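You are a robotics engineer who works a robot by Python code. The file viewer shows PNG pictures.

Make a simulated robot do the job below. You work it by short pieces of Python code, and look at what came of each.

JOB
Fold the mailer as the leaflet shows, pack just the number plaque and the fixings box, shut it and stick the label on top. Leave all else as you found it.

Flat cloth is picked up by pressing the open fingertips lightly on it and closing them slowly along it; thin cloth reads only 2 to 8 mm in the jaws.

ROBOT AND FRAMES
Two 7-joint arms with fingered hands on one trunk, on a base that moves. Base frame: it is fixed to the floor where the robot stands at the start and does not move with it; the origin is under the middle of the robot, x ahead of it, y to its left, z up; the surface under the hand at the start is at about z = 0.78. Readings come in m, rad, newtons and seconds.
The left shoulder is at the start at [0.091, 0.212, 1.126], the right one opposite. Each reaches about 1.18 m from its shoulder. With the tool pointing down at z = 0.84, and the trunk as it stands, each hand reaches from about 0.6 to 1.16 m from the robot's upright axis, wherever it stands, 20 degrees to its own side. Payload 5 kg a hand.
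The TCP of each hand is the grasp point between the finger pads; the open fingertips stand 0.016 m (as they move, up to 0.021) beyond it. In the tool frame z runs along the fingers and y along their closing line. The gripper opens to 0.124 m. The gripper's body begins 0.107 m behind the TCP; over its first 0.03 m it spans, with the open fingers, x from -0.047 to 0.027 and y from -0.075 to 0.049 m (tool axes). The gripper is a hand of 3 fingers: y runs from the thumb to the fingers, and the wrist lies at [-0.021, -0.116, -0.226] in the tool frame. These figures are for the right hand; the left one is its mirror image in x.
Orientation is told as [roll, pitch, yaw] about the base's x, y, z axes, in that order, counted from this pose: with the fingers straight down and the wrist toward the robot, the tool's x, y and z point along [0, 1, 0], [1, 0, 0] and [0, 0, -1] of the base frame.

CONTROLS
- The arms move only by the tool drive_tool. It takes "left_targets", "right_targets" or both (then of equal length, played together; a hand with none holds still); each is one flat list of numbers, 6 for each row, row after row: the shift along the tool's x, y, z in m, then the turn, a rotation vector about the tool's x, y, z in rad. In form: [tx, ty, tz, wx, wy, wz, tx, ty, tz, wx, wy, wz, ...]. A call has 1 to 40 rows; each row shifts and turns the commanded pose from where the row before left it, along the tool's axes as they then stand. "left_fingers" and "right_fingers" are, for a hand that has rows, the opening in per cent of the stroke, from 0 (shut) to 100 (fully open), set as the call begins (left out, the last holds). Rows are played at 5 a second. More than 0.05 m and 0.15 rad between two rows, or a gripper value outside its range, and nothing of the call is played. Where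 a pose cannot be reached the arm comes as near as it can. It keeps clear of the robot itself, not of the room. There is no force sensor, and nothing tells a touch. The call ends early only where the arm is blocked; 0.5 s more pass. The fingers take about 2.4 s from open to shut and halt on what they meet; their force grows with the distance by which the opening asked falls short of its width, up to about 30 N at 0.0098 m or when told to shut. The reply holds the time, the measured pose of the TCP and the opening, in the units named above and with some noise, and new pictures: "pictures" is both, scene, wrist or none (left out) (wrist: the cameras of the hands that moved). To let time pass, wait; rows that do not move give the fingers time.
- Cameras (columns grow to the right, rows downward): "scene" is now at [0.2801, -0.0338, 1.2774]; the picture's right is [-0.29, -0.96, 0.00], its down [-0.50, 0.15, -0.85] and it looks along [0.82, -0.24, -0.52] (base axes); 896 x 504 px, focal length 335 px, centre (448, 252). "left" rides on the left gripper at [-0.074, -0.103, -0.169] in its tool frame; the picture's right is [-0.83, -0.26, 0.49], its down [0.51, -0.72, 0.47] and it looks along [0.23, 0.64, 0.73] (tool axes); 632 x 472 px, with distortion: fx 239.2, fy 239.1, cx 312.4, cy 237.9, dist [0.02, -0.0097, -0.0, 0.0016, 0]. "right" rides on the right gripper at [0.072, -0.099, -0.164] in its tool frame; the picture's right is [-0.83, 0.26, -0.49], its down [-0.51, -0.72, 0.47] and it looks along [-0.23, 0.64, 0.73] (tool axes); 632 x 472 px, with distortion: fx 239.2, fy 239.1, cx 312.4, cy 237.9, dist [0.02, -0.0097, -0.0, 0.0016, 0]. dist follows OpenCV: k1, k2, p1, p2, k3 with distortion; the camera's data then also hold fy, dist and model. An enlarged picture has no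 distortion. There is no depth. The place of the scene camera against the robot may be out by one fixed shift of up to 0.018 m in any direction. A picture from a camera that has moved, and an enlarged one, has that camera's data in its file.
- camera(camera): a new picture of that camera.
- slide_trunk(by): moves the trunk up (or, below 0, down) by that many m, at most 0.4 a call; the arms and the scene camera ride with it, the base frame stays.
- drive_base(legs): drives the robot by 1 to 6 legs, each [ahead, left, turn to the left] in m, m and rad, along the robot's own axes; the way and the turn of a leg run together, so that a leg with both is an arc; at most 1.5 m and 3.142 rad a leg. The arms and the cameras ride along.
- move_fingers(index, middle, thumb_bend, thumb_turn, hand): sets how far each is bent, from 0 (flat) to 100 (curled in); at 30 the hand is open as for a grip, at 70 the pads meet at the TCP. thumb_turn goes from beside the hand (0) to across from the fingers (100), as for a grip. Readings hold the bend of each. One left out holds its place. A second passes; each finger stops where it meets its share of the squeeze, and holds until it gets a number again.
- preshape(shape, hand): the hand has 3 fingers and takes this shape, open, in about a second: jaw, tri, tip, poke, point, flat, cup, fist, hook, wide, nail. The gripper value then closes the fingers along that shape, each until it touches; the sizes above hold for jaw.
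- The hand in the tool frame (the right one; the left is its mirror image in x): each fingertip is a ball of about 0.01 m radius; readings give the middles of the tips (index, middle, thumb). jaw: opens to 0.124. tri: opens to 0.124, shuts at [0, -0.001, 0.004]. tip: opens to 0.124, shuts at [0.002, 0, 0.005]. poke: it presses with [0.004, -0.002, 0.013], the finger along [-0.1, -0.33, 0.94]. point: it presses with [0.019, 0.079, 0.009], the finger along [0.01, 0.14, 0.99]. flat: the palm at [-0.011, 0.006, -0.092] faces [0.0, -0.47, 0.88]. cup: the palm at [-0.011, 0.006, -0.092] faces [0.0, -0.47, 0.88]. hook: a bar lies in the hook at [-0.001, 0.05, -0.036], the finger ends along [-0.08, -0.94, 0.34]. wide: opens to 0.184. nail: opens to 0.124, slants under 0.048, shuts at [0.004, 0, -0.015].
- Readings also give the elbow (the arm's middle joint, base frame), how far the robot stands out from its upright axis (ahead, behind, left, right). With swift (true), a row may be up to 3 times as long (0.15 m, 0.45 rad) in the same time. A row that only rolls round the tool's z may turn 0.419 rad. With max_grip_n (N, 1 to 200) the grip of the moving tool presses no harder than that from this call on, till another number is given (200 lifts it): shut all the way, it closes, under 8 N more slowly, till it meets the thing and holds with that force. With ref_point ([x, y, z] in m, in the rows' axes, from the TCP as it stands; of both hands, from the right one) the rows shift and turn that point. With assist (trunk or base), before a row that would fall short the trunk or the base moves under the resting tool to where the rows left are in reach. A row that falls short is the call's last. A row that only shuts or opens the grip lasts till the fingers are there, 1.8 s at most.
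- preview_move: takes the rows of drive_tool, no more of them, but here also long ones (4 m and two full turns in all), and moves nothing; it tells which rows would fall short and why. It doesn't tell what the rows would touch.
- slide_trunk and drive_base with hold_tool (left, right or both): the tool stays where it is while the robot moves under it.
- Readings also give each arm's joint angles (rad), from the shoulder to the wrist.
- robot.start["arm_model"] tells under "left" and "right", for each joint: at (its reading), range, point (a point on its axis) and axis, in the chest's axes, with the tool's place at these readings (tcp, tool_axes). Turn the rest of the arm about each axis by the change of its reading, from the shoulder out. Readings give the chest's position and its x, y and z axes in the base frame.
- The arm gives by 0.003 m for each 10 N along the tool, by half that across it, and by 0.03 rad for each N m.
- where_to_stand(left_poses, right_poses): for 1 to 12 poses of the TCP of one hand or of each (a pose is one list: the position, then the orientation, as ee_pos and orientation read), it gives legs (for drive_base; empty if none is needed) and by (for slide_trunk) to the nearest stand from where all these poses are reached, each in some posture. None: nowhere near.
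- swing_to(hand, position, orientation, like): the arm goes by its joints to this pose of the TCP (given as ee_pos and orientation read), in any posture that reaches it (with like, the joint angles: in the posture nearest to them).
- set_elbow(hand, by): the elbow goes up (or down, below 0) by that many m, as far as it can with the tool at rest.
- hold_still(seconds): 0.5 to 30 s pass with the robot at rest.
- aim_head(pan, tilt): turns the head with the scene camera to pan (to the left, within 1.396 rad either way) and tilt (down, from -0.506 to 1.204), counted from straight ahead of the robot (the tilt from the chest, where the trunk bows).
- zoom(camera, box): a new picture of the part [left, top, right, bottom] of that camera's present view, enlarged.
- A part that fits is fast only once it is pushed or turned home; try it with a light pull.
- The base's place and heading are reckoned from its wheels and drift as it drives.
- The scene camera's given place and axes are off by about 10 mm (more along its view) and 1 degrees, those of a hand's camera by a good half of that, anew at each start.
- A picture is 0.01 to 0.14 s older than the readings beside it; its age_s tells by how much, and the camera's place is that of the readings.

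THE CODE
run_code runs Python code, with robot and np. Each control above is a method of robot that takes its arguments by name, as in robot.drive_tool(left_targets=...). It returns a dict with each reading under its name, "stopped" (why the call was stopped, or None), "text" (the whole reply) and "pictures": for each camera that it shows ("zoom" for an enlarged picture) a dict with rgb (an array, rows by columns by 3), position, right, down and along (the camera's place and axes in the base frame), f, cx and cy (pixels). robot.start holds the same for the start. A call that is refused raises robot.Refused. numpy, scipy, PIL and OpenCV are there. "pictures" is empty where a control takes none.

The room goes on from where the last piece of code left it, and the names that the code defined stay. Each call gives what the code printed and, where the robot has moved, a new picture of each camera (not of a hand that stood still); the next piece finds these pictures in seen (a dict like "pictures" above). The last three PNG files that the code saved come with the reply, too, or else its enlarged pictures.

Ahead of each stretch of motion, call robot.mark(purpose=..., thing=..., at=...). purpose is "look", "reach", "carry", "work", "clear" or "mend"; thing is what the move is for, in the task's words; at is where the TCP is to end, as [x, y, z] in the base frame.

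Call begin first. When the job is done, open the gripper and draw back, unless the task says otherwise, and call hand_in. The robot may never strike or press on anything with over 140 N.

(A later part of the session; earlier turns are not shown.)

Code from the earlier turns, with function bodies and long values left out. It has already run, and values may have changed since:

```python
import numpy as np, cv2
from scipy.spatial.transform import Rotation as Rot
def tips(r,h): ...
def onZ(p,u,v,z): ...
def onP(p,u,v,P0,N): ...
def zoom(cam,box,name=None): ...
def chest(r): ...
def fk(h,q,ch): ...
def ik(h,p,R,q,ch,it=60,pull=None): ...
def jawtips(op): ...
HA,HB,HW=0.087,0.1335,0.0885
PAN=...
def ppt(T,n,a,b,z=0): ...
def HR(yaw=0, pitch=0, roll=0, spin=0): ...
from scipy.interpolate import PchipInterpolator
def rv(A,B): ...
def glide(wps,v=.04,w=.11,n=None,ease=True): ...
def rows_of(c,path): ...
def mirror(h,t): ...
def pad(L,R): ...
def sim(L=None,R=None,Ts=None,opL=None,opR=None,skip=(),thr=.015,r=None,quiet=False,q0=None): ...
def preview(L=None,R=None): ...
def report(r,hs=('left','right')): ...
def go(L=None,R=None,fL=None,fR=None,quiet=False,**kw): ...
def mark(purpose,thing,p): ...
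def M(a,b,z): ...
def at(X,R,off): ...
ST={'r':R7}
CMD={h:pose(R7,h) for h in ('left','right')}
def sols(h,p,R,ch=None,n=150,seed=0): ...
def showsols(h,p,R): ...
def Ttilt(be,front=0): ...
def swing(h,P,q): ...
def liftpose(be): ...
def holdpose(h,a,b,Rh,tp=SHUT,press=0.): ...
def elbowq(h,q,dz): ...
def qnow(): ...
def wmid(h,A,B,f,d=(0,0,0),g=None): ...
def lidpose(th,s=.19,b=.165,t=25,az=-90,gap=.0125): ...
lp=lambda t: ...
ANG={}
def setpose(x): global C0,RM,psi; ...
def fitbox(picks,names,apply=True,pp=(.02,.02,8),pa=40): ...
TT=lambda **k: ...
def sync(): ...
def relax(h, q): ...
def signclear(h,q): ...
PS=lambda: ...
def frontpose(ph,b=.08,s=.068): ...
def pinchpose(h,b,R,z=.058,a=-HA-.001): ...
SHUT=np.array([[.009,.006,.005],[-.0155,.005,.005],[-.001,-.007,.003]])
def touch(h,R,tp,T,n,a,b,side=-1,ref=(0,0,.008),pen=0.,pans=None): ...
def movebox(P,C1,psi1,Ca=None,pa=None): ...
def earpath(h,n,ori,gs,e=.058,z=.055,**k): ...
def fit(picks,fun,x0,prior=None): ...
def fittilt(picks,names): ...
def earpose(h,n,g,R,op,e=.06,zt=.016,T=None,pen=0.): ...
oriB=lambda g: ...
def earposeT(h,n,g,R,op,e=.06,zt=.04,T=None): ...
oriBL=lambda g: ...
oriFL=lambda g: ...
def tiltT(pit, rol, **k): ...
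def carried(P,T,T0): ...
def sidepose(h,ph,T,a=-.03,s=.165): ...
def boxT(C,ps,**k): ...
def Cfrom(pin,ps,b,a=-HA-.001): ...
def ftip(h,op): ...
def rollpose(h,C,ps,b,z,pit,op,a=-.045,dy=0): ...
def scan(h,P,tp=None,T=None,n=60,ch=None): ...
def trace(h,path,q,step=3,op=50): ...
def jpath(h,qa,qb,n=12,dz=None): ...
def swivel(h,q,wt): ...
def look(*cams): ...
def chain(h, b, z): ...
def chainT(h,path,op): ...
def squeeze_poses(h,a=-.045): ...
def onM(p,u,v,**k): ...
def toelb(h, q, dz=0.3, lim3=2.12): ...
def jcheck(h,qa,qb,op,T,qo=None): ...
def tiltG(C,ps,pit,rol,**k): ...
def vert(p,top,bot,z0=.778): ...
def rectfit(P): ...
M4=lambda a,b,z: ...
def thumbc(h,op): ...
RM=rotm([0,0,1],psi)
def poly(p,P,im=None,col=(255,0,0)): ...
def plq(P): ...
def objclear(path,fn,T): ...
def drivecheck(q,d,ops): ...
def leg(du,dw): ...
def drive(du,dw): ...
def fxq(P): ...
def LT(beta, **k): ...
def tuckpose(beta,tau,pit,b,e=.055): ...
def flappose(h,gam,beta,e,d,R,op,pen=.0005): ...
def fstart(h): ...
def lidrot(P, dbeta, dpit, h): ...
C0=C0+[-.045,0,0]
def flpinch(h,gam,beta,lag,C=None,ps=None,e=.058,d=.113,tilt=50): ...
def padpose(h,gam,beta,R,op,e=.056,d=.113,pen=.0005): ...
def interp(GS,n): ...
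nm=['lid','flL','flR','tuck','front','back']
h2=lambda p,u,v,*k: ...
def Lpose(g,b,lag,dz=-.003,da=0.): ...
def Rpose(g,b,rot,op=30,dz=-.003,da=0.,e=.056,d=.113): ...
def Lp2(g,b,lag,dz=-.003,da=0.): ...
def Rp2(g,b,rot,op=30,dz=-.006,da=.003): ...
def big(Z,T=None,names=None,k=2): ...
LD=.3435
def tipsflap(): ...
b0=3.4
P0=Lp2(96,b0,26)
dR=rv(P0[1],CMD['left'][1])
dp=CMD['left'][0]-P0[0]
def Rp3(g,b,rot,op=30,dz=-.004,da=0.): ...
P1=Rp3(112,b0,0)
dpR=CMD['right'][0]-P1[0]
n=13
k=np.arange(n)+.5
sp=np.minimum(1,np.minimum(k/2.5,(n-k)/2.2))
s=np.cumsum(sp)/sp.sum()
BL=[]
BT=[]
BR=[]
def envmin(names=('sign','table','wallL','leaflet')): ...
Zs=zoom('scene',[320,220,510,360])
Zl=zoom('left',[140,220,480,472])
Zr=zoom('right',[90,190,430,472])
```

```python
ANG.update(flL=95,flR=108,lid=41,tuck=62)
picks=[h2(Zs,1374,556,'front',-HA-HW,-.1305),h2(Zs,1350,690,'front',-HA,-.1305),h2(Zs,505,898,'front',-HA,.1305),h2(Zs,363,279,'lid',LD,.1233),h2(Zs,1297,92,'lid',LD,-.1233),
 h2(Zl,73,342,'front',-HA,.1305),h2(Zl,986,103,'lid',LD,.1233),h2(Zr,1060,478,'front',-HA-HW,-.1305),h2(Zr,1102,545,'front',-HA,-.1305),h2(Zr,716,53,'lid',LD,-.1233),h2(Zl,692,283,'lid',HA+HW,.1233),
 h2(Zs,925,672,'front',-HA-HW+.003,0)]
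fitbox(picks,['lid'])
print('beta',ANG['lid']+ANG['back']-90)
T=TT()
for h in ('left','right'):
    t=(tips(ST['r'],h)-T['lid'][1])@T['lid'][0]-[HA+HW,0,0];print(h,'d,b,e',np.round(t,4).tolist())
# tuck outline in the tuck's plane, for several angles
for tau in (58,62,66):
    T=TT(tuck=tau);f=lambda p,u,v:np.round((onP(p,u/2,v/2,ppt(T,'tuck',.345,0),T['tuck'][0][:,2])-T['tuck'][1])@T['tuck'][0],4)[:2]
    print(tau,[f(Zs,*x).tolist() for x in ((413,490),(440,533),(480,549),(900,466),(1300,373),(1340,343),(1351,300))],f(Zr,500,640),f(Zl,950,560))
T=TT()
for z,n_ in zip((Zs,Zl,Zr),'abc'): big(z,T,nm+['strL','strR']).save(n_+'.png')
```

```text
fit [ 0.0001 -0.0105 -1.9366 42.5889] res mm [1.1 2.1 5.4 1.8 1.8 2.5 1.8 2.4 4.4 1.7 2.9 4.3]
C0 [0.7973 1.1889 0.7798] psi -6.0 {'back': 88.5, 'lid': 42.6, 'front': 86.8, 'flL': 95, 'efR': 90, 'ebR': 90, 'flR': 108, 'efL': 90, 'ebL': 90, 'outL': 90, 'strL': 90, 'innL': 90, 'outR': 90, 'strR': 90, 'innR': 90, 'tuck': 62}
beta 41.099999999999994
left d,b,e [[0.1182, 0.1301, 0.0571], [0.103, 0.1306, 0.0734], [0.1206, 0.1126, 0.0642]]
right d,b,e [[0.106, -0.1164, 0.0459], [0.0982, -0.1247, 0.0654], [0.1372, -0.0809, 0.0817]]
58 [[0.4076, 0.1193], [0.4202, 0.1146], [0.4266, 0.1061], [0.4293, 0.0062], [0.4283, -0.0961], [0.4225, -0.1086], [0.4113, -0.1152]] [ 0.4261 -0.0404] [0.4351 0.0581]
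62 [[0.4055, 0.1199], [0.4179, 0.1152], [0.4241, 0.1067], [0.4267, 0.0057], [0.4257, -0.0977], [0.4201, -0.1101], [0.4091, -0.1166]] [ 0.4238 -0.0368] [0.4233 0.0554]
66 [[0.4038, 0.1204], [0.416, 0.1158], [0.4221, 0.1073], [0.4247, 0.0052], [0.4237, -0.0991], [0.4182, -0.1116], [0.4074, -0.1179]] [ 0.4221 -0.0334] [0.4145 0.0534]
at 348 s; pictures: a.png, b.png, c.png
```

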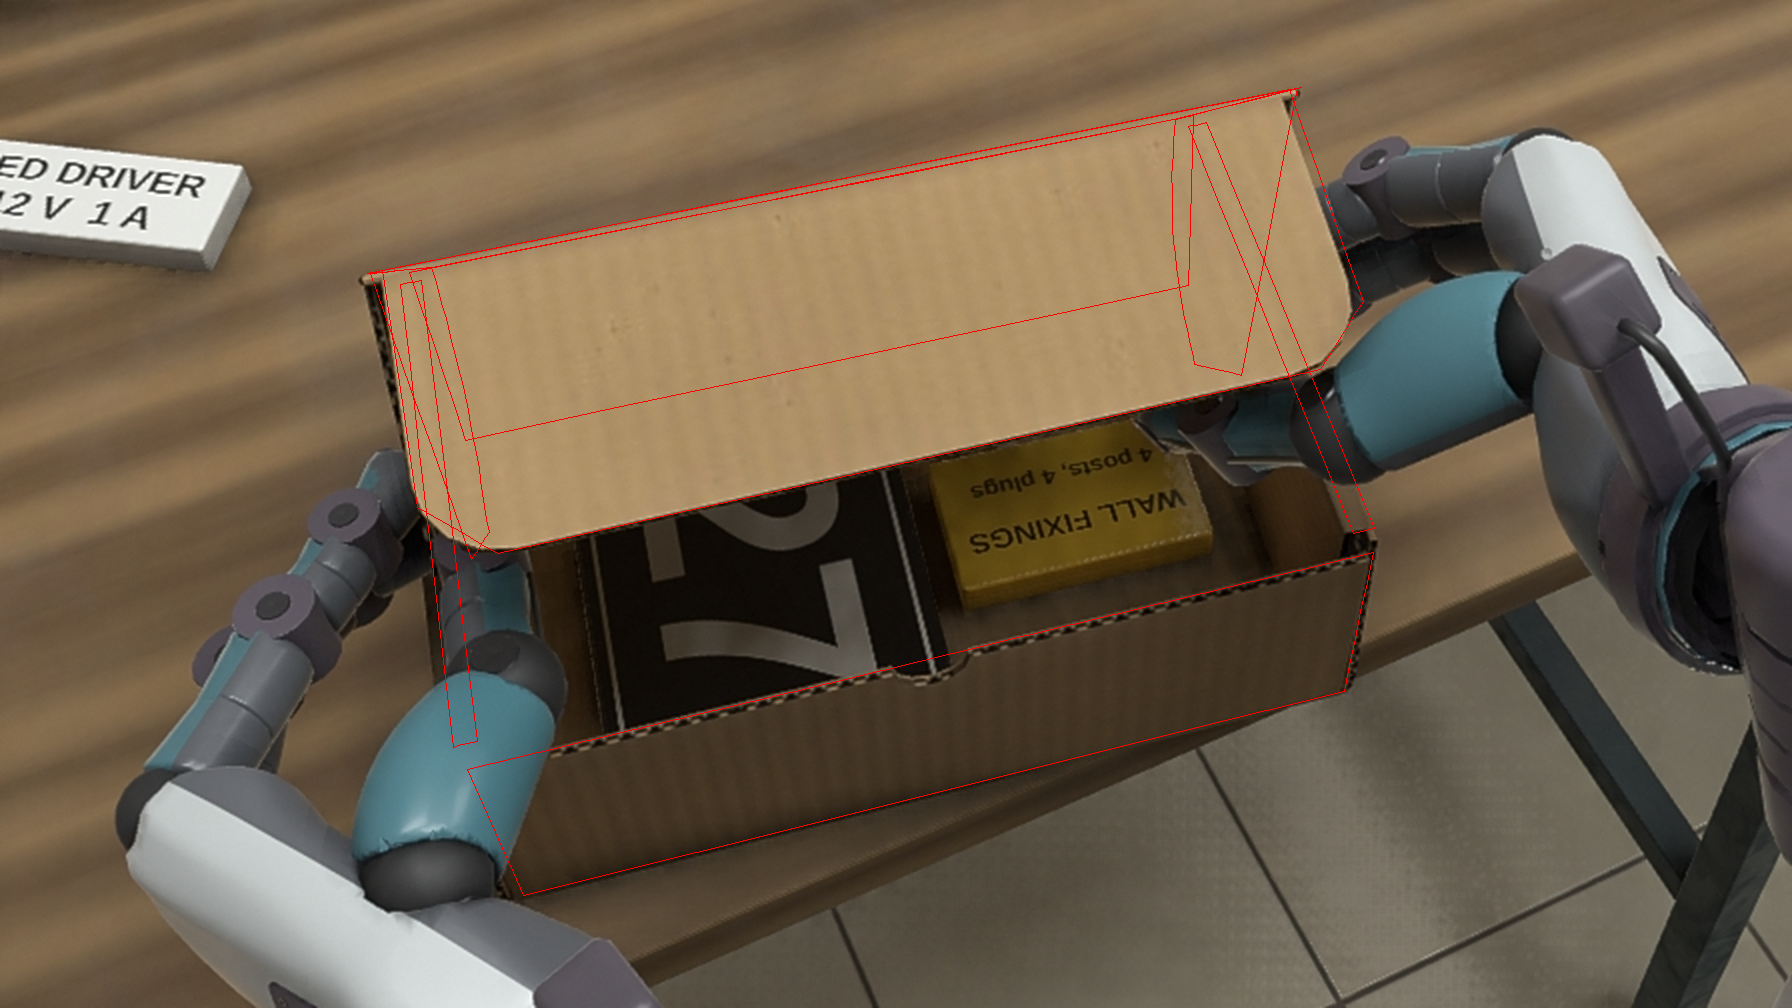

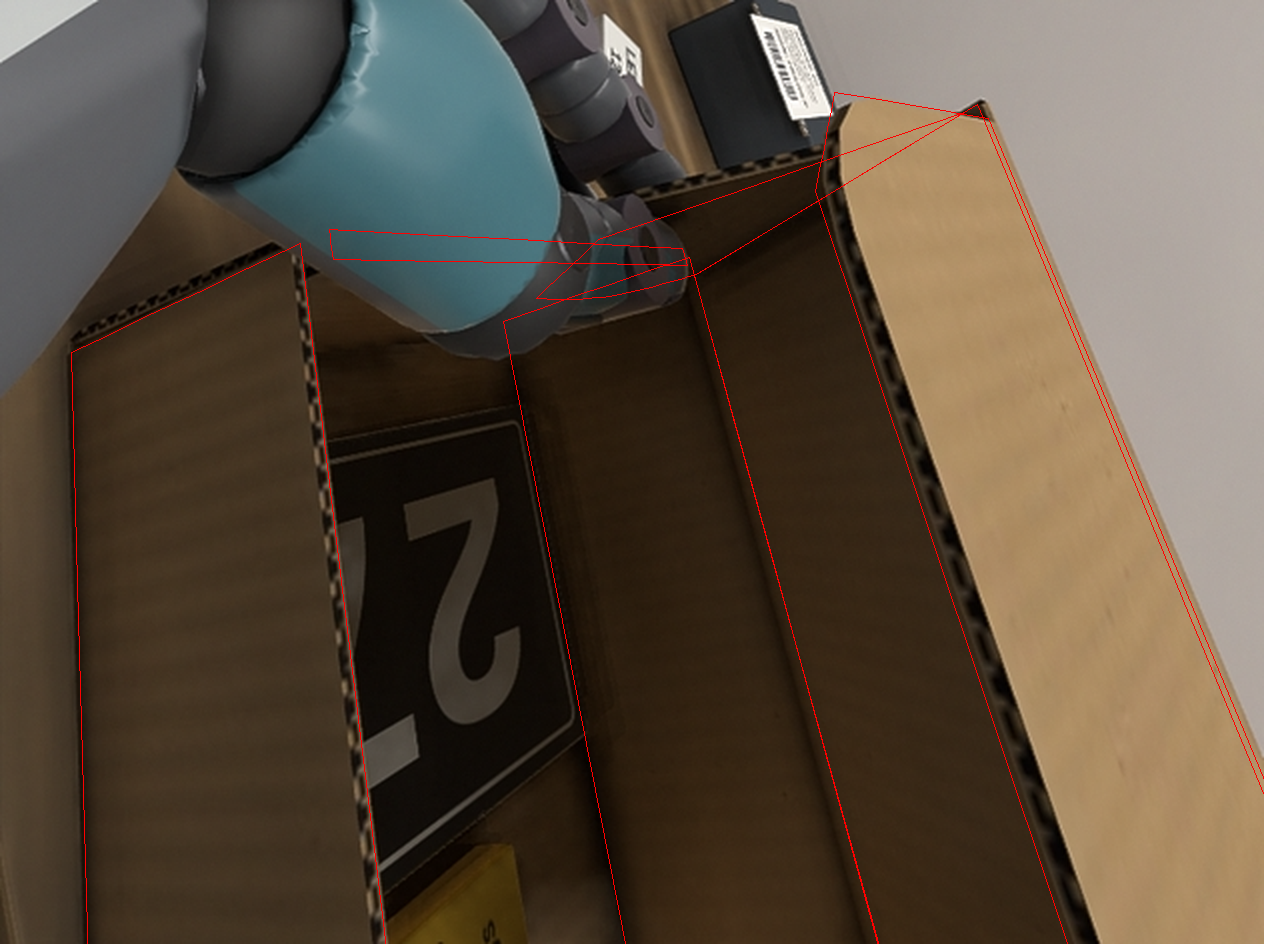

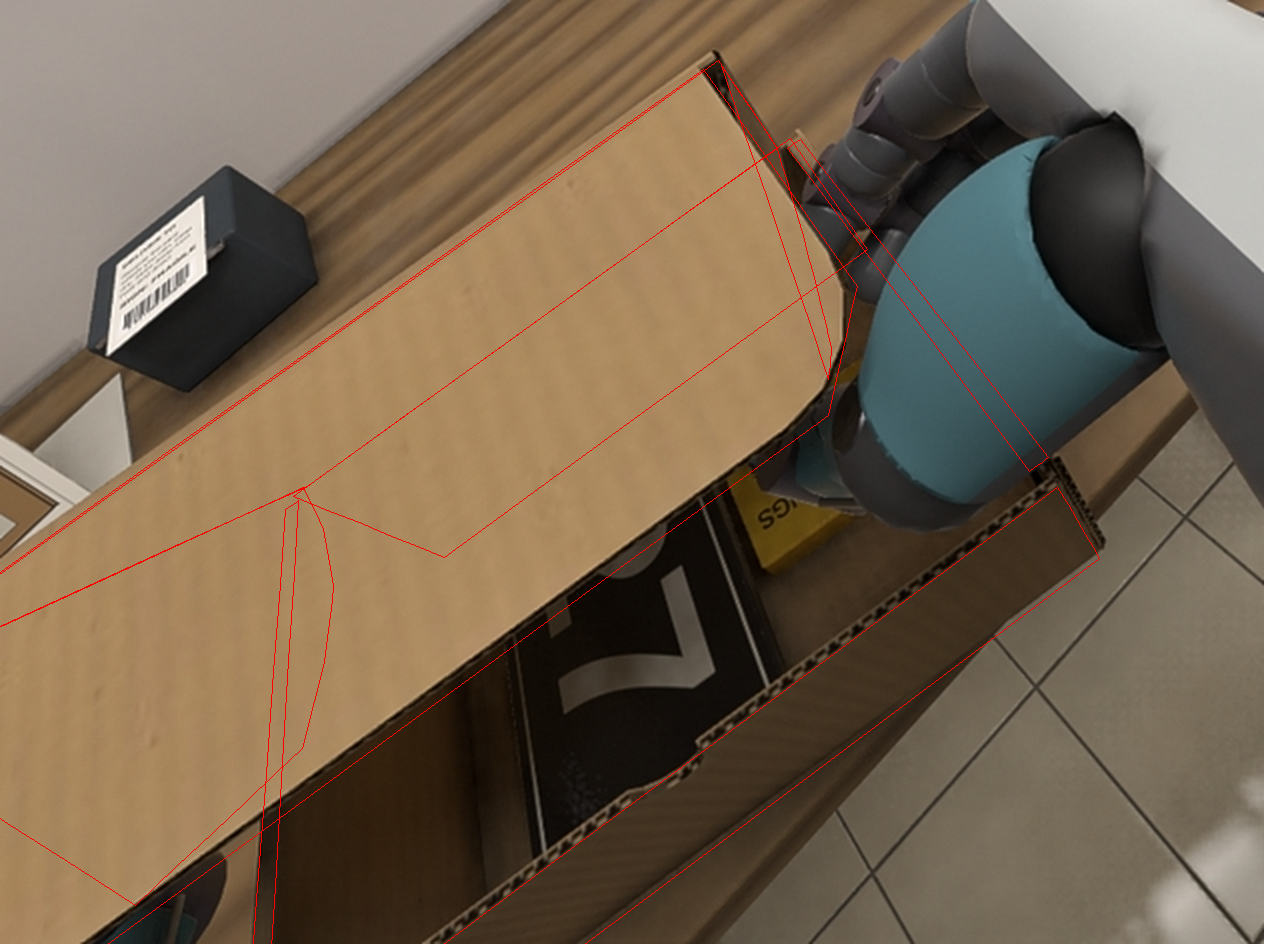

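```python
PAN['tuck']=('lid',[LD,0,0],[0,-1,0],np.array([[LD,-.1195],[.407,-.1195],[.419,-.113],[.4245,-.102],[.4245,.102],[.419,.113],[.407,.1195],[LD,.1195]]))
ANG.update(flL=90,flR=90,tuck=62)
for h in ('left','right'): print(h,'axes in M\n',np.round(RM.T@CMD[h][1],2),np.round(RM.T@(CMD[h][0]-C0),4))
def holder(beta,Rh,op=90,d=.065,b=-.02,pen=0.,h='right'):
    T=LT(beta);tp=mirror(h,jawtips(op))+[0,0,.003];Q=tp@Rh.T;N=-T['lid'][0][:,2]
    i=(Q@N).argmin();mid=(Q[0]+Q[2])/2
    X=ppt(T,'lid',HA+HW+d,b,-.0015)-mid
    X=X+N*(.01-pen-((Q[i]-mid)@N));ST['gap']=np.round((Q-Q[i])@N,4);return (X,Rh)
for yaw in (86,88,90,92):
  for pit,rol in ((0,0),(10,0),(0,10),(0,-10)):
    P=holder(41,HR(PS()+yaw,pit,rol));print(yaw,pit,rol,ST['gap'],np.round(P[0],3))
P=holder(41,HR(PS()+87,0,0))
print(scan('right',P))
```

```text
left axes in M
 [[-0.12  0.29  0.95]
 [-0.16  0.94 -0.31]
 [-0.98 -0.19 -0.07]] [-0.0376  0.123   0.13  ]
right axes in M
 [[ 0.44  0.76  0.48]
 [ 0.39 -0.65  0.66]
 [ 0.81 -0.1  -0.58]] [-0.0435 -0.1001  0.1368]
86 0 0 [0.     0.0181 0.0005] [0.855 1.163 0.932]
86 10 0 [0.0144 0.0325 0.    ] [0.86  1.161 0.936]
86 0 10 [0.0004 0.0154 0.    ] [0.856 1.163 0.931]
86 0 -10 [0.     0.0207 0.0011] [0.854 1.163 0.933]
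88 0 0 [0.     0.0182 0.0039] [0.856 1.163 0.933]
88 10 0 [0.011  0.0291 0.    ] [0.858 1.161 0.935]
88 0 10 [0.     0.015  0.0031] [0.857 1.163 0.932]
88 0 -10 [0.     0.0207 0.0046] [0.855 1.163 0.934]
90 0 0 [0.     0.0182 0.0074] [0.857 1.163 0.934]
90 10 0 [0.0076 0.0257 0.    ] [0.857 1.162 0.934]
90 0 10 [0.     0.015  0.0065] [0.858 1.163 0.933]
90 0 -10 [0.     0.0207 0.0081] [0.856 1.163 0.935]
92 0 0 [0.     0.0182 0.0109] [0.859 1.163 0.935]
92 10 0 [0.0042 0.0223 0.    ] [0.856 1.162 0.933]
92 0 10 [0.    0.015 0.01 ] [0.859 1.163 0.934]
92 0 -10 [0.     0.0207 0.0115] [0.858 1.163 0.936]
   [ 0.9   0.25 -0.35  1.59  1.06 -1.76 -0.96] elb [0.46 0.96 0.97] lim 0.25 clr -0.039 (np.str_('elbow'), 'sign')
   [ 1.03  0.47 -0.66  1.59  1.31 -1.51 -0.86] elb [0.47 0.87 1.03] lim 0.50 clr 0.020 (np.str_('elbow'), 'sign')
   [ 1.22  0.62 -1.    1.59  1.52 -1.27 -0.82] elb [0.48 0.81 1.11] lim 0.74 clr 0.097 (np.str_('elbow'), 'sign')
   [ 1.42  0.69 -1.3   1.59  1.69 -1.09 -0.83] elb [0.5  0.79 1.17] lim 0.92 clr 0.165 (np.str_('elbow'), 'sign')
   [ 1.64  0.71 -1.62  1.59  1.89 -0.91 -0.88] elb [0.52 0.78 1.25] lim 0.92 clr 0.235 (np.str_('fore'), 'sign')
   [ 0.91  0.26 -0.36  1.59 -2.07  1.74  2.19] elb [0.46 0.96 0.97] lim 0.26 clr -0.037 (np.str_('elbow'), 'sign')
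   [ 1.15  0.57 -0.87  1.59 -1.69  1.35  2.31] elb [0.48 0.83 1.08] lim 0.65 clr 0.068 (np.str_('elbow'), 'sign')
   [ 1.43  0.69 -1.31  1.59 -1.44  1.08  2.31] elb [0.5  0.78 1.18] lim 0.69 clr 0.168 (np.str_('elbow'), 'sign')
   [ 1.64  0.71 -1.62  1.59 -1.25  0.91  2.26] elb [0.52 0.78 1.25] lim 0.74 clr 0.235 (np.str_('fore'), 'sign')
   [ 2.02  0.6  -2.2   1.59 -0.74  0.62  1.99] elb [0.56 0.81 1.38] lim 0.37 clr 0.267 (np.str_('cam'), 'sign')
None
at 348 s; pictures: none, as the robot has not moved
```

```python
p0,R0_=CMD['right'];ch=chest(ST['r']);T41=LT(41)
RH=HR(PS()+86,0,0)
HP=holder(41,RH,op=90,d=.065,b=-.02)
W1=(p0+RM@[-.016,-.028,.003],R0_);W2=(p0+RM@[-.018,-.075,.012],R0_);W3=(p0+RM@[0,-.105,.055],R0_)
out1=glide([CMD['right'],W1,W2,W3],v=.03,ease=False)
q3=sim(None,out1,T41,None,30,thr=.02);envmin()
Pab=(HP[0]+RM@[.025,-.02,.055],RH)
for lim in (1.5,1.7,1.9):
    qa,e=ik('right',*Pab,np.array([1.64,.71,-1.62,1.59,-1.25,.91,2.26]),ch);qa=toelb('right',qa,lim3=lim);print(np.round(qa,2))
    jcheck('right',q3['right'],qa,60,T41)
```

```text
right rows 5 ik err 0.0000 limit margin 0.22 max step 0.18 q [ 0.78  1.34 -1.03  2.29  0.04 -0.74  2.57] elbow [0.2  0.65 1.22]
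L/tip/flL -5@0; L/thumb/flL -2@0; R/tip/flR -1@0; L/fing/flL 1@0; R/fing/flR 7@0; L/fing/strL 15@0; L/fing/outL 16@0; L/tip/strL 16@0; L/tip/innL 17@0; L/tip/outL 17@0; L/fing/innL 18@0; R/thumb/flR 19@0; L/fing/efL 19@0; R/tip/strR 20@0
('R', np.str_('wrist'), 'sign') 38 @ 0; ('L', np.str_('fing'), 'table') 104 @ 0; ('L', np.str_('elbow'), 'wallL') 221 @ 0; ('L', np.str_('tip'), 'leaflet') 411 @ 0; 
[ 1.65  0.72 -1.52  1.55 -1.25  1.02  2.27]
[0.733 0.989 0.972] [(0.041, 'tip', 'tuck'), (0.046, 'thumb', 'tuck')]
[0.79  1.049 1.013] [(-0.0, 'tip', 'tuck'), (0.005, 'tip', 'lid')]
[0.819 1.112 1.039] [(0.013, 'tip', 'lid'), (0.013, 'tip', 'tuck')]
[0.829 1.165 1.04 ] [(0.013, 'tip', 'lid'), (0.013, 'tip', 'tuck')]
[0.835 1.193 1.021] [(0.009, 'tip', 'lid'), (0.013, 'thumb', 'lid')]
[0.849 1.186 0.995] [(0.018, 'tip', 'lid'), (0.024, 'thumb', 'lid')]
[0.877 1.14  0.987] [(0.054, 'tip', 'lid'), (0.061, 'fing', 'lid')]
[ 1.77  0.72 -1.69  1.55 -1.13  0.93  2.23]
[0.733 0.989 0.972] [(0.041, 'tip', 'tuck'), (0.046, 'thumb', 'tuck')]
[0.789 1.049 1.006] [(-0.006, 'tip', 'tuck'), (0.001, 'thumb', 'tuck')]
[0.819 1.113 1.028] [(0.004, 'tip', 'lid'), (0.004, 'tip', 'tuck')]
[0.831 1.168 1.03 ] [(0.007, 'thumb', 'lid'), (0.007, 'tip', 'lid')]
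[0.837 1.198 1.013] [(0.005, 'tip', 'lid'), (0.008, 'thumb', 'lid')]
[0.849 1.19  0.991] [(0.015, 'tip', 'lid'), (0.021, 'thumb', 'lid')]
[0.877 1.14  0.987] [(0.054, 'tip', 'lid'), (0.061, 'fing', 'lid')]
[ 1.9   0.7  -1.88  1.55 -0.99  0.84  2.16]
[0.733 0.989 0.972] [(0.041, 'tip', 'tuck'), (0.046, 'thumb', 'tuck')]
[0.787 1.052 0.997] [(-0.008, 'tip', 'tuck'), (-0.006, 'thumb', 'tuck')]
[0.818 1.118 1.014] [(-0.006, 'thumb', 'lid'), (-0.006, 'thumb', 'tuck')]
[0.832 1.175 1.016] [(-0.002, 'tip', 'lid'), (-0.001, 'thumb', 'lid')]
[0.838 1.206 1.003] [(-0.002, 'tip', 'lid'), (0.001, 'thumb', 'lid')]
[0.85  1.196 0.985] [(0.011, 'tip', 'lid'), (0.017, 'thumb', 'lid')]
[0.877 1.14  0.987] [(0.054, 'tip', 'lid'), (0.061, 'fing', 'lid')]
at 348 s; pictures: none, as the robot has not moved
```

```python
def jblend(h,qa,qb,pts,n,ease=False):
    # wrist joints and joint 3 blend evenly; joints 1,2,4 keep the TCP on a spline through pts
    ch=chest(ST['r']);pts=np.array(pts);d=np.r_[0,np.cumsum(np.linalg.norm(np.diff(pts,axis=0),axis=1))];f=PchipInterpolator(d/d[-1],pts);out=[];qs=[]
    for t in np.linspace(0,1,n+1):
        q=qa+(qb-qa)*t
        for it in range(30):
            x,R,P,A=fk(h,q,ch);e=f(t)-x
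            if np.linalg.norm(e)<1e-5: break
            J=np.cross(A,x-P).T[:,:4]*[1,1,.5,1];q[:4]+=np.linalg.pinv(J)@e*[1,1,.5,1]
        out.append((x,R));qs.append(q)
    return out,np.array(qs)
W3=(p0+RM@[-.005,-.095,.03],R0_)
out1=glide([CMD['right'],W1,W2,W3],v=.03,ease=False)
q3=sim(None,out1,T41,None,30,quiet=True)
Pab=(HP[0]+RM@[.025,-.035,.035],RH)
qa,e=ik('right',*Pab,np.array([1.64,.71,-1.62,1.59,-1.25,.91,2.26]),ch);qa=toelb('right',qa,lim3=1.55)
mid,qs=jblend('right',q3['right'],qa,[W3[0],M(.03,-.215,.205),M(.085,-.16,.215),Pab[0]],10)
print(np.round(qs,2))
RP=glide([CMD['right'],W1,W2]+mid+[(HP[0]+RM@[.006,0,.007],RH)],v=.04,w=.13)
opsR=[30]*5+[min(90,30+6*i) for i in range(40)]
q=sim(None,RP,T41,None,opsR,thr=.025);safe();envmin();trace('right',RP,qnow()['right'],2);preview(None,RP);print(len(RP))
```

```text
[[ 0.76  1.31 -1.07  2.27 -0.04 -0.75  2.61]
 [ 0.84  1.33 -1.12  2.2  -0.15 -0.58  2.57]
 [ 0.93  1.33 -1.17  2.11 -0.27 -0.4   2.53]
 [ 1.02  1.31 -1.21  2.02 -0.39 -0.23  2.49]
 [ 1.12  1.27 -1.26  1.92 -0.51 -0.06  2.45]
 [ 1.22  1.19 -1.31  1.83 -0.62  0.12  2.41]
 [ 1.33  1.12 -1.36  1.75 -0.74  0.29  2.38]
 [ 1.42  1.06 -1.41  1.69 -0.86  0.47  2.34]
 [ 1.52  0.97 -1.46  1.64 -0.98  0.64  2.3 ]
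 [ 1.6   0.86 -1.52  1.59 -1.09  0.81  2.26]
 [ 1.66  0.73 -1.57  1.54 -1.21  0.99  2.22]]
right rows 25 ik err 0.0002 limit margin 0.22 max step 0.18 q [ 1.9   0.66 -1.99  1.58 -0.96  0.72  2.15] elbow [0.54 0.79 1.33]
R/fing/flR -8@0; R/tip/flR -8@0; L/tip/flL -5@0; L/thumb/flL -2@0; L/fing/flL 1@0; R/tip/lid 9@24; R/thumb/tuck 9@0; L/fing/strL 15@0; L/fing/outL 16@0; R/fing/lid 16@24; R/tip/strR 16@0; L/tip/strL 16@0; R/thumb/lid 17@24; R/tip/innR 17@0; L/tip/innL 17@0; L/tip/outL 17@0; L/fing/innL 18@0; R/thumb/flR 18@1; R/tip/outR 18@0; L/fing/efL 19@0; L/tip/efL 20@0; R/tip/efR 20@0; R/fing/strR 22@0; R/fing/outR 22@0; R/fing/innR 24@0
('R', np.str_('wrist'), 'sign') 37 @ 0; ('L', np.str_('fing'), 'table') 104 @ 0; ('L', np.str_('elbow'), 'wallL') 221 @ 0; ('R', np.str_('fing'), 'leaflet') 375 @ 24; 
0 [ 1.09  1.14 -1.5   2.28 -0.16 -0.96  2.75] elb [0.29 0.67 1.17] e 0.000 clr 0.037 wrist sign
2 [ 0.78  1.27 -1.14  2.28 -0.12 -0.8   2.66] elb [0.21 0.66 1.19] e 0.000 clr 0.044 palm sign
4 [ 0.8   1.33 -1.08  2.22 -0.11 -0.62  2.57] elb [0.2  0.65 1.21] e 0.000 clr 0.065 wrist sign
6 [ 0.84  1.32 -1.06  2.12 -0.22 -0.41  2.47] elb [0.21 0.65 1.22] e 0.000 clr 0.064 wrist sign
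8 [ 0.93  1.29 -1.1   2.   -0.26 -0.19  2.32] elb [0.23 0.65 1.21] e 0.000 clr 0.078 wrist sign
10 [ 1.16  1.24 -1.29  1.89 -0.26  0.    2.16] elb [0.27 0.65 1.22] e 0.000 clr 0.111 fore sign
12 [ 1.41  1.17 -1.51  1.79 -0.35  0.16  2.12] elb [0.32 0.66 1.24] e 0.000 clr 0.131 fore sign
14 [ 1.58  1.1  -1.66  1.72 -0.49  0.31  2.12] elb [0.36 0.67 1.26] e 0.000 clr 0.162 fore sign
16 [ 1.71  1.02 -1.76  1.67 -0.62  0.45  2.12] elb [0.4  0.69 1.28] e 0.000 clr 0.198 fore sign
18 [ 1.8   0.92 -1.84  1.62 -0.74  0.58  2.11] elb [0.45 0.71 1.3 ] e 0.000 clr 0.233 fore sign
20 [ 1.87  0.81 -1.91  1.58 -0.84  0.7   2.1 ] elb [0.49 0.74 1.32] e 0.000 clr 0.269 fore sign
22 [ 1.91  0.69 -1.96  1.54 -0.93  0.79  2.1 ] elb [0.53 0.78 1.34] e 0.000 clr 0.295 fore sign
24 [ 1.9   0.66 -1.99  1.58 -0.96  0.72  2.15] elb [0.54 0.79 1.33] e 0.000 clr 0.274 cam sign
preview: every row is in reach
25
at 348 s; pictures: scene
```

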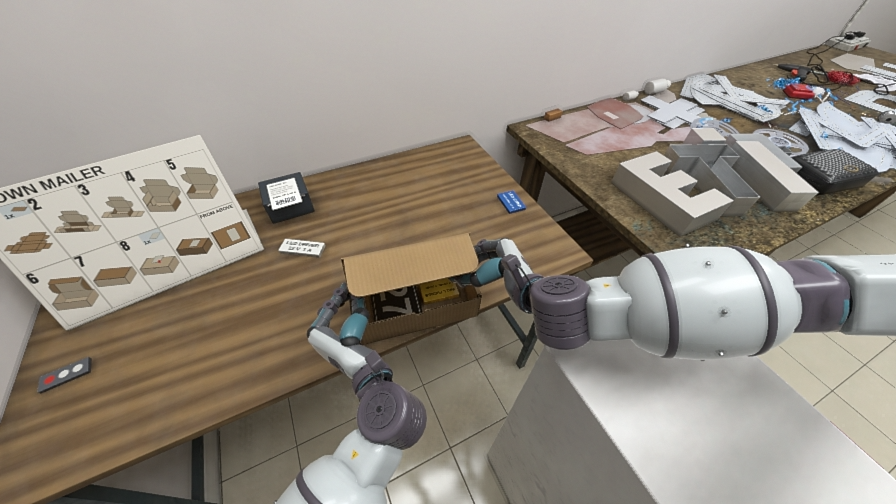

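```python
HP3=holder(41,RH,op=90,d=.065,b=-.02,pen=-.003)
RP=glide([CMD['right'],W1,W2]+mid+[HP3],v=.04,w=.135)
opsR=[min(90,33+6*i) for i in range(40)]
LB=(CMD['left'][0]+RM@[0,.003,0],CMD['left'][1]);LP=glide([CMD['left'],LB],n=3)
q=sim(LP,RP,T41,None,opsR,thr=.016);safe();envmin();preview(LP,RP);print(len(RP))
w=ST['worst'];bad=[(k,v) for k,v in w.items() if k[0]=='R' and k[2] in('tuck','front','strR','outR','innR','efR') and v[0]<.004];print(bad)
assert not bad
mark('reach','lid of the mailer',HP3[0])
r=go(LP,RP,None,90)
```

```text
left rows 25 ik err 0.0002 limit margin 0.10 max step 0.15 q [-0.03 -0.08 -0.38  2.05 -1.28 -0.77  2.77] elbow [0.13 1.5  0.87]
right rows 25 ik err 0.0002 limit margin 0.22 max step 0.18 q [ 1.9   0.66 -2.    1.59 -0.97  0.71  2.15] elbow [0.54 0.79 1.33]
L/tip/flL -8@0; R/fing/flR -8@0; R/tip/flR -7@0; L/thumb/flL -2@2; L/fing/flL -2@0; R/tip/lid 3@24; R/thumb/tuck 9@0; R/fing/lid 10@24; R/thumb/lid 11@24; L/fing/strL 12@0; L/fing/outL 12@0; L/tip/strL 13@2; L/fing/innL 14@0; L/tip/innL 14@0; L/tip/outL 14@2; L/fing/efL 15@0
('R', np.str_('wrist'), 'sign') 37 @ 0; ('L', np.str_('fing'), 'table') 101 @ 2; ('L', np.str_('elbow'), 'wallL') 259 @ 0; ('R', np.str_('fing'), 'leaflet') 378 @ 24; 
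preview: every row is in reach
25
[]
left pos [0.7731 1.3209 0.9112] err mm [0.1 2.8 1.4] rot [ 0.1 -0.2  0.3] w 0.0019 bend [71.0, 70.0, 68.0, 100.0] elbow [0.25 1.65 0.87] q [ 0.19  0.3  -0.71  2.05 -1.14 -1.21  2.97]
   tips tool [[-6.6, 3.9, 3.9], [15.9, 9.6, 3.7], [0.8, -14.3, 3.2]]
right pos [0.8564 1.1597 0.9367] err mm [-0.5 -2.8  3. ] rot [0.2 0.2 0.2] w 0.1127 bend [34.0, 34.0, 33.0, 98.0] elbow [0.52 0.78 1.23] q [ 1.59  0.71 -1.55  1.59 -1.3   0.95  2.3 ]
   tips tool [[7.7, 65.0, 4.8], [-14.9, 64.4, 4.5], [0.2, -67.0, 4.2]]
at 353 s; pictures: scene, right
```

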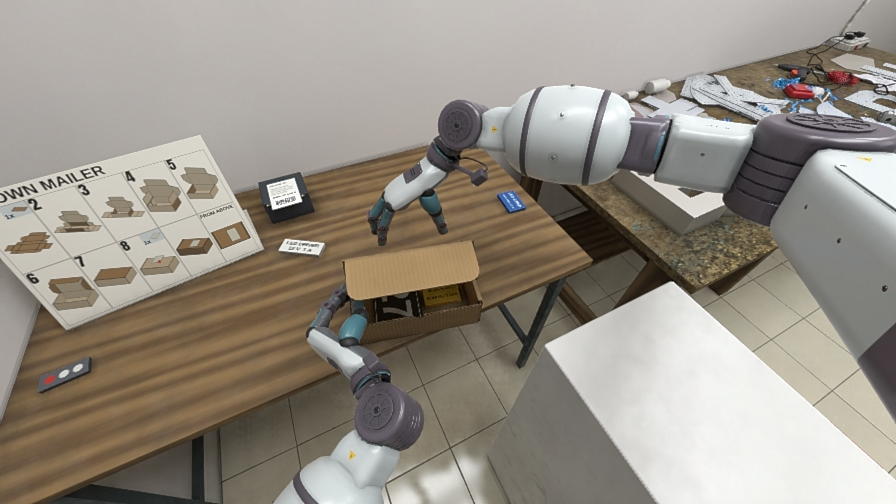

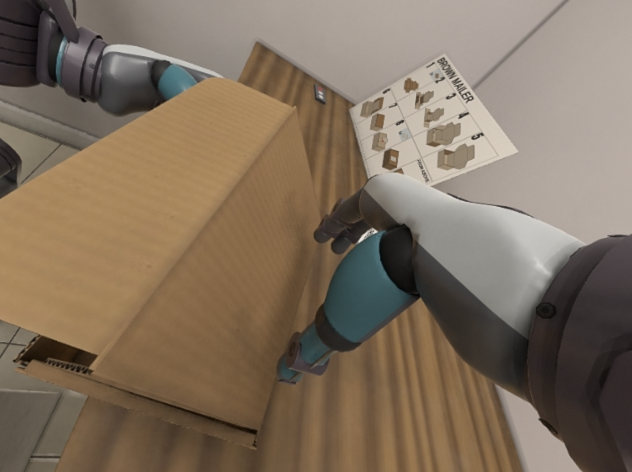

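```python
Zs=zoom('scene',[320,200,520,360]);Zl=zoom('left',[140,220,480,472]);Zr=zoom('right',[0,70,420,472])
for z,n_ in zip((Zs,Zl,Zr),'abc'): big(z).save(n_+'.png')
```

```text
at 353 s; pictures: a.png, b.png, c.png
```

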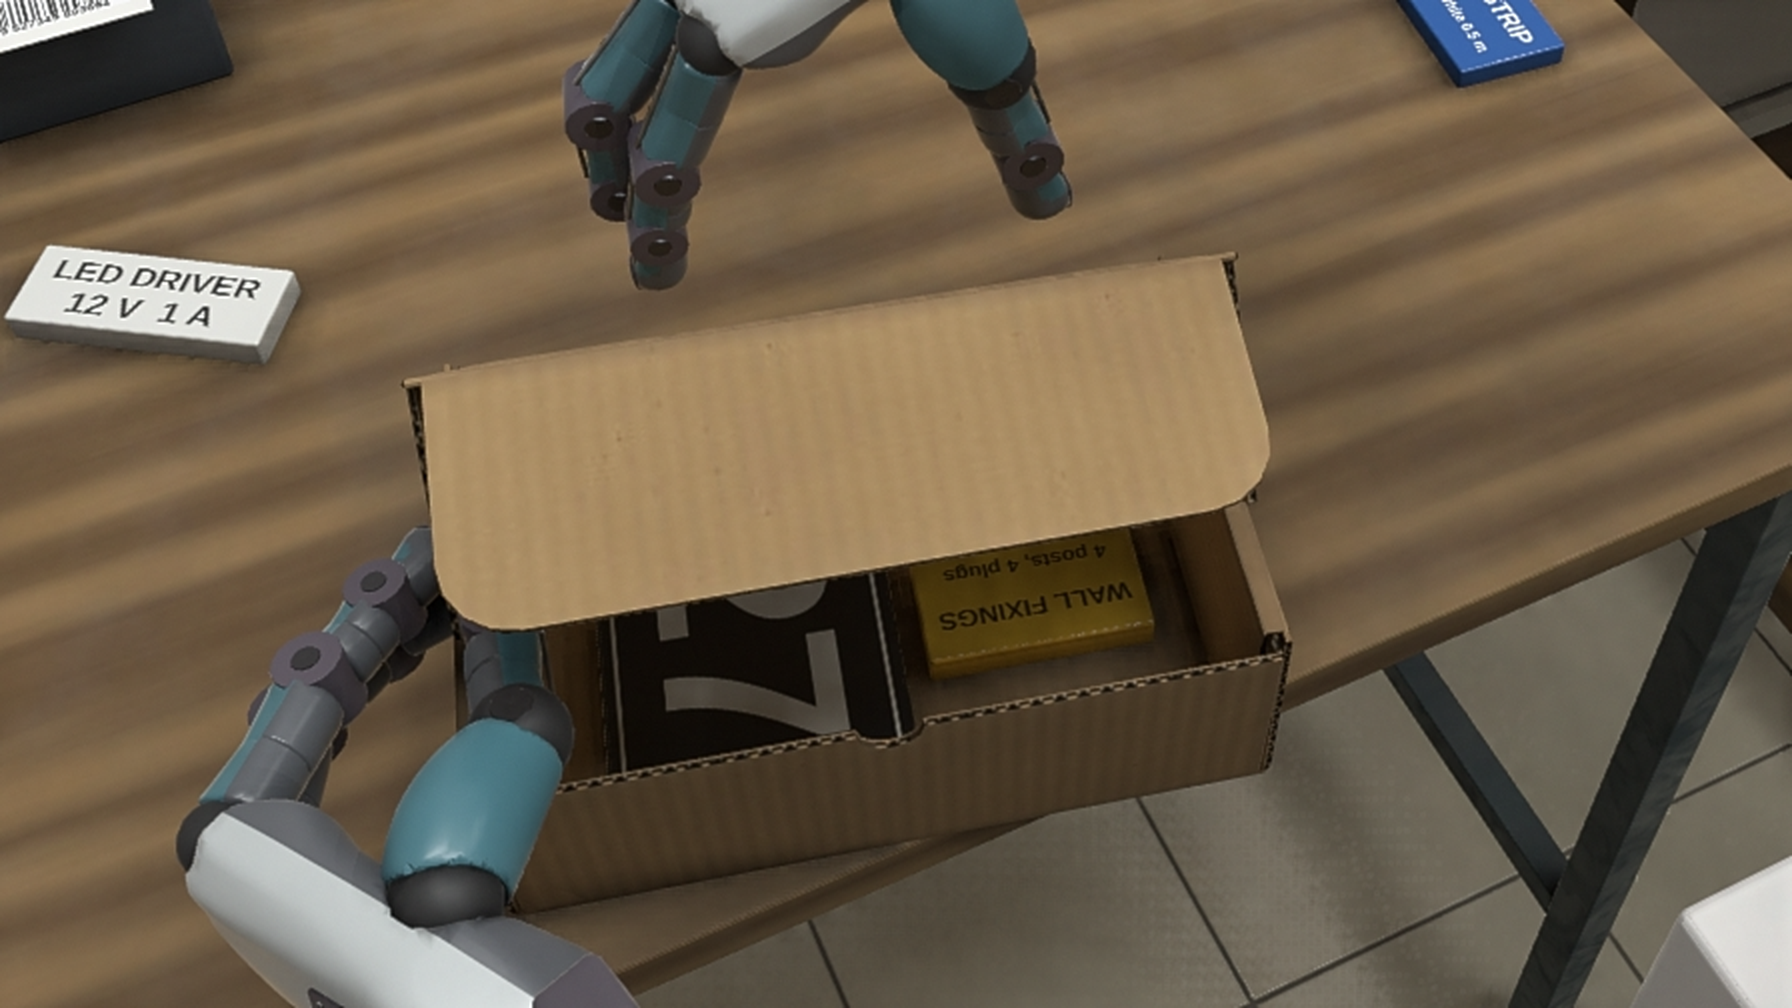

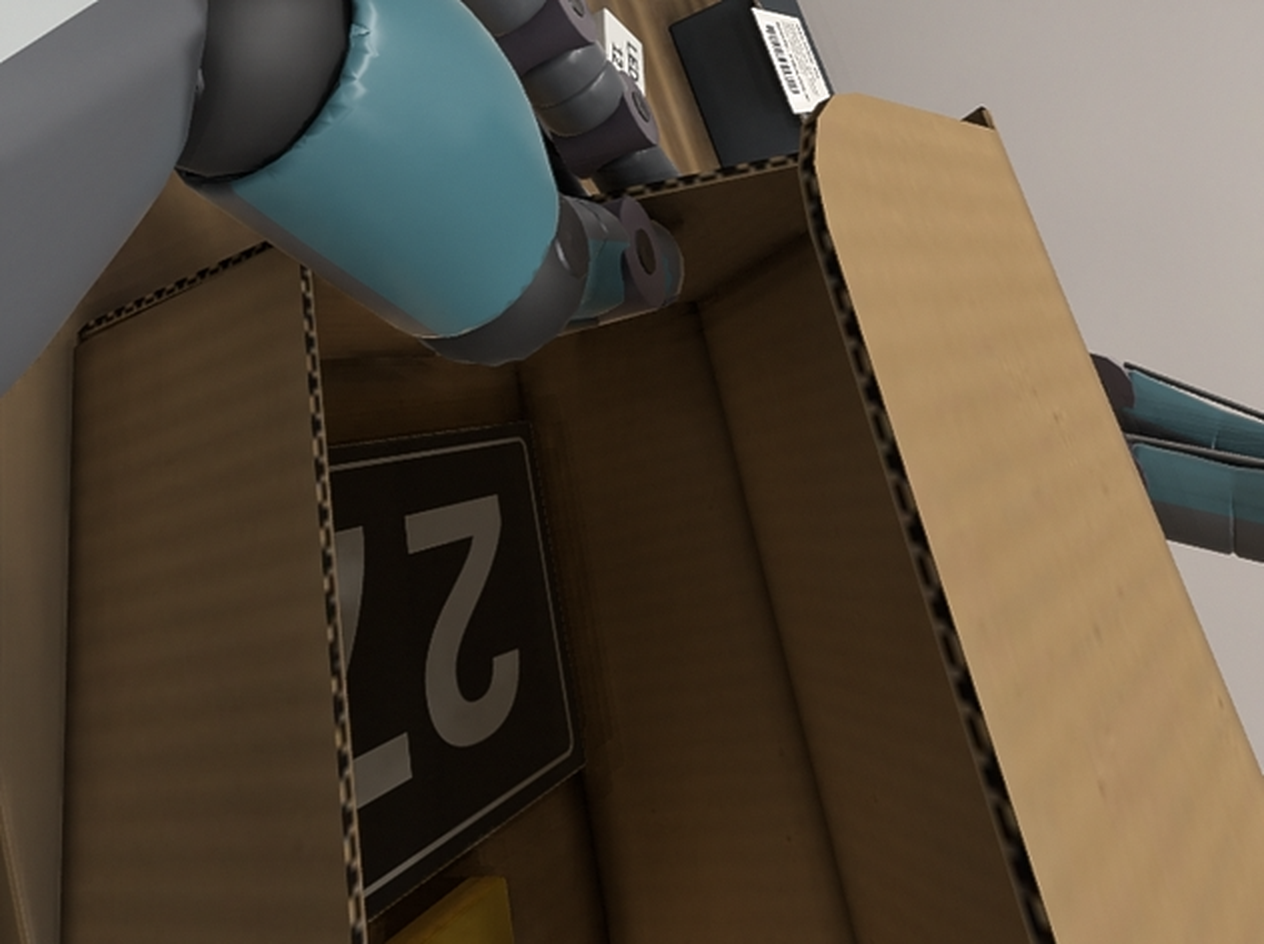

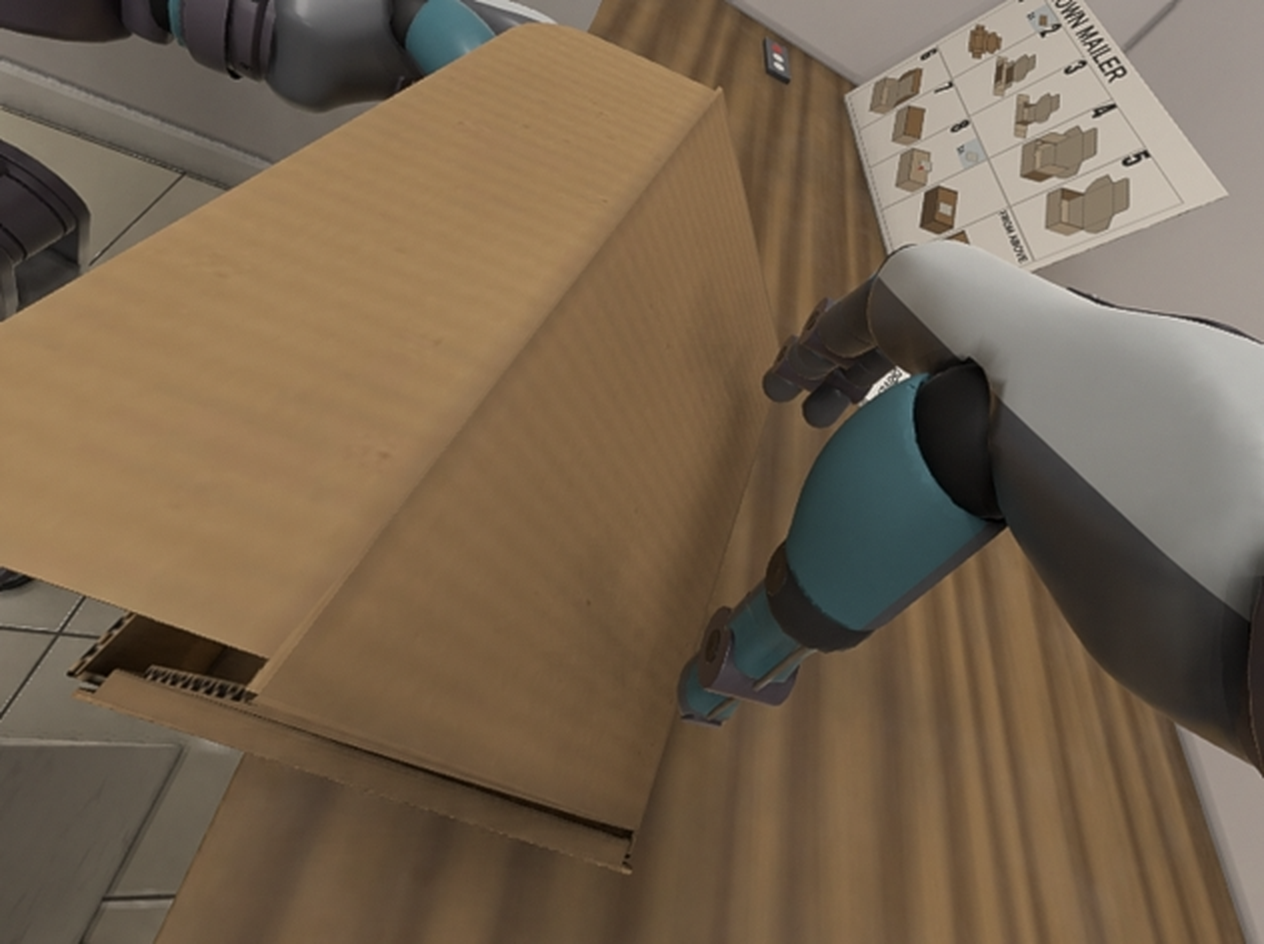

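```python
picks=[h2(Zs,1287,655,'front',-HA-HW,-.1305),h2(Zs,1265,770,'front',-HA,-.1305),h2(Zs,513,912,'front',-HA,.1305),h2(Zs,405,384,'lid',LD,.1233),h2(Zs,1235,257,'lid',LD,-.1233),
 h2(Zl,82,335,'front',-HA,.1305),h2(Zl,984,110,'lid',LD,.1233),h2(Zr,72,672,'front',-HA-HW,-.1305),h2(Zr,255,698,'lid',LD,-.1233),h2(Zr,720,90,'lid',LD,.1233),h2(Zl,699,302,'lid',HA+HW,.1233),
 h2(Zs,890,731,'front',-HA-HW,0),h2(Zr,632,832,'lid',HA+HW,-.1233),h2(Zs,447,368,'back',HA+HW,.1305)]
fitbox(picks,['lid'])
print('beta',ANG['lid']+ANG['back']-90)
def tipslid():
    T=TT()
    for h in ('left','right'):
        t=(tips(ST['r'],h)-T['lid'][1])@T['lid'][0]-[HA+HW,0,0];print(h,'d,b,e',np.round(t,4).tolist())
tipslid()
T=TT()
print('table edge',[np.round(onZ(Zs,u/2,v/2,.778),3) for u,v in ((640,975),(1000,822),(1300,685),(1780,470))])
print('front corners',M(-HA,HB,0),M(-HA,-HB,0))
for z,n_ in zip((Zs,Zr),'ac'): big(z,T,nm+['strL','strR']).save(n_+'.png')
```

```text
fit [-0.0096 -0.0001 -3.7489 44.0762] res mm [1.3 3.  4.5 0.1 0.6 2.4 2.7 1.4 1.4 3.  4.2 0.6 4.3 4.6]
C0 [0.7877 1.1888 0.7798] psi -9.7 {'back': 88.5, 'lid': 44.1, 'front': 86.8, 'flL': 90, 'efR': 90, 'ebR': 90, 'flR': 90, 'efL': 90, 'ebL': 90, 'outL': 90, 'strL': 90, 'innL': 90, 'outR': 90, 'strR': 90, 'innR': 90, 'tuck': 62}
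beta 42.599999999999994
left d,b,e [[0.1173, 0.1316, 0.056], [0.1011, 0.1334, 0.0725], [0.1183, 0.1132, 0.0627]]
right d,b,e [[0.0629, 0.0479, -0.0254], [0.0477, 0.0472, -0.0422], [0.0591, -0.0841, -0.0309]]
table edge [array([0.689, 1.301, 0.778]), array([0.698, 1.168, 0.778]), array([0.709, 1.044, 0.778]), array([0.729, 0.818, 0.778])]
front corners [0.7244 1.3351 0.7798] [0.6794 1.0719 0.7798]
at 353 s; pictures: a.png, c.png
```

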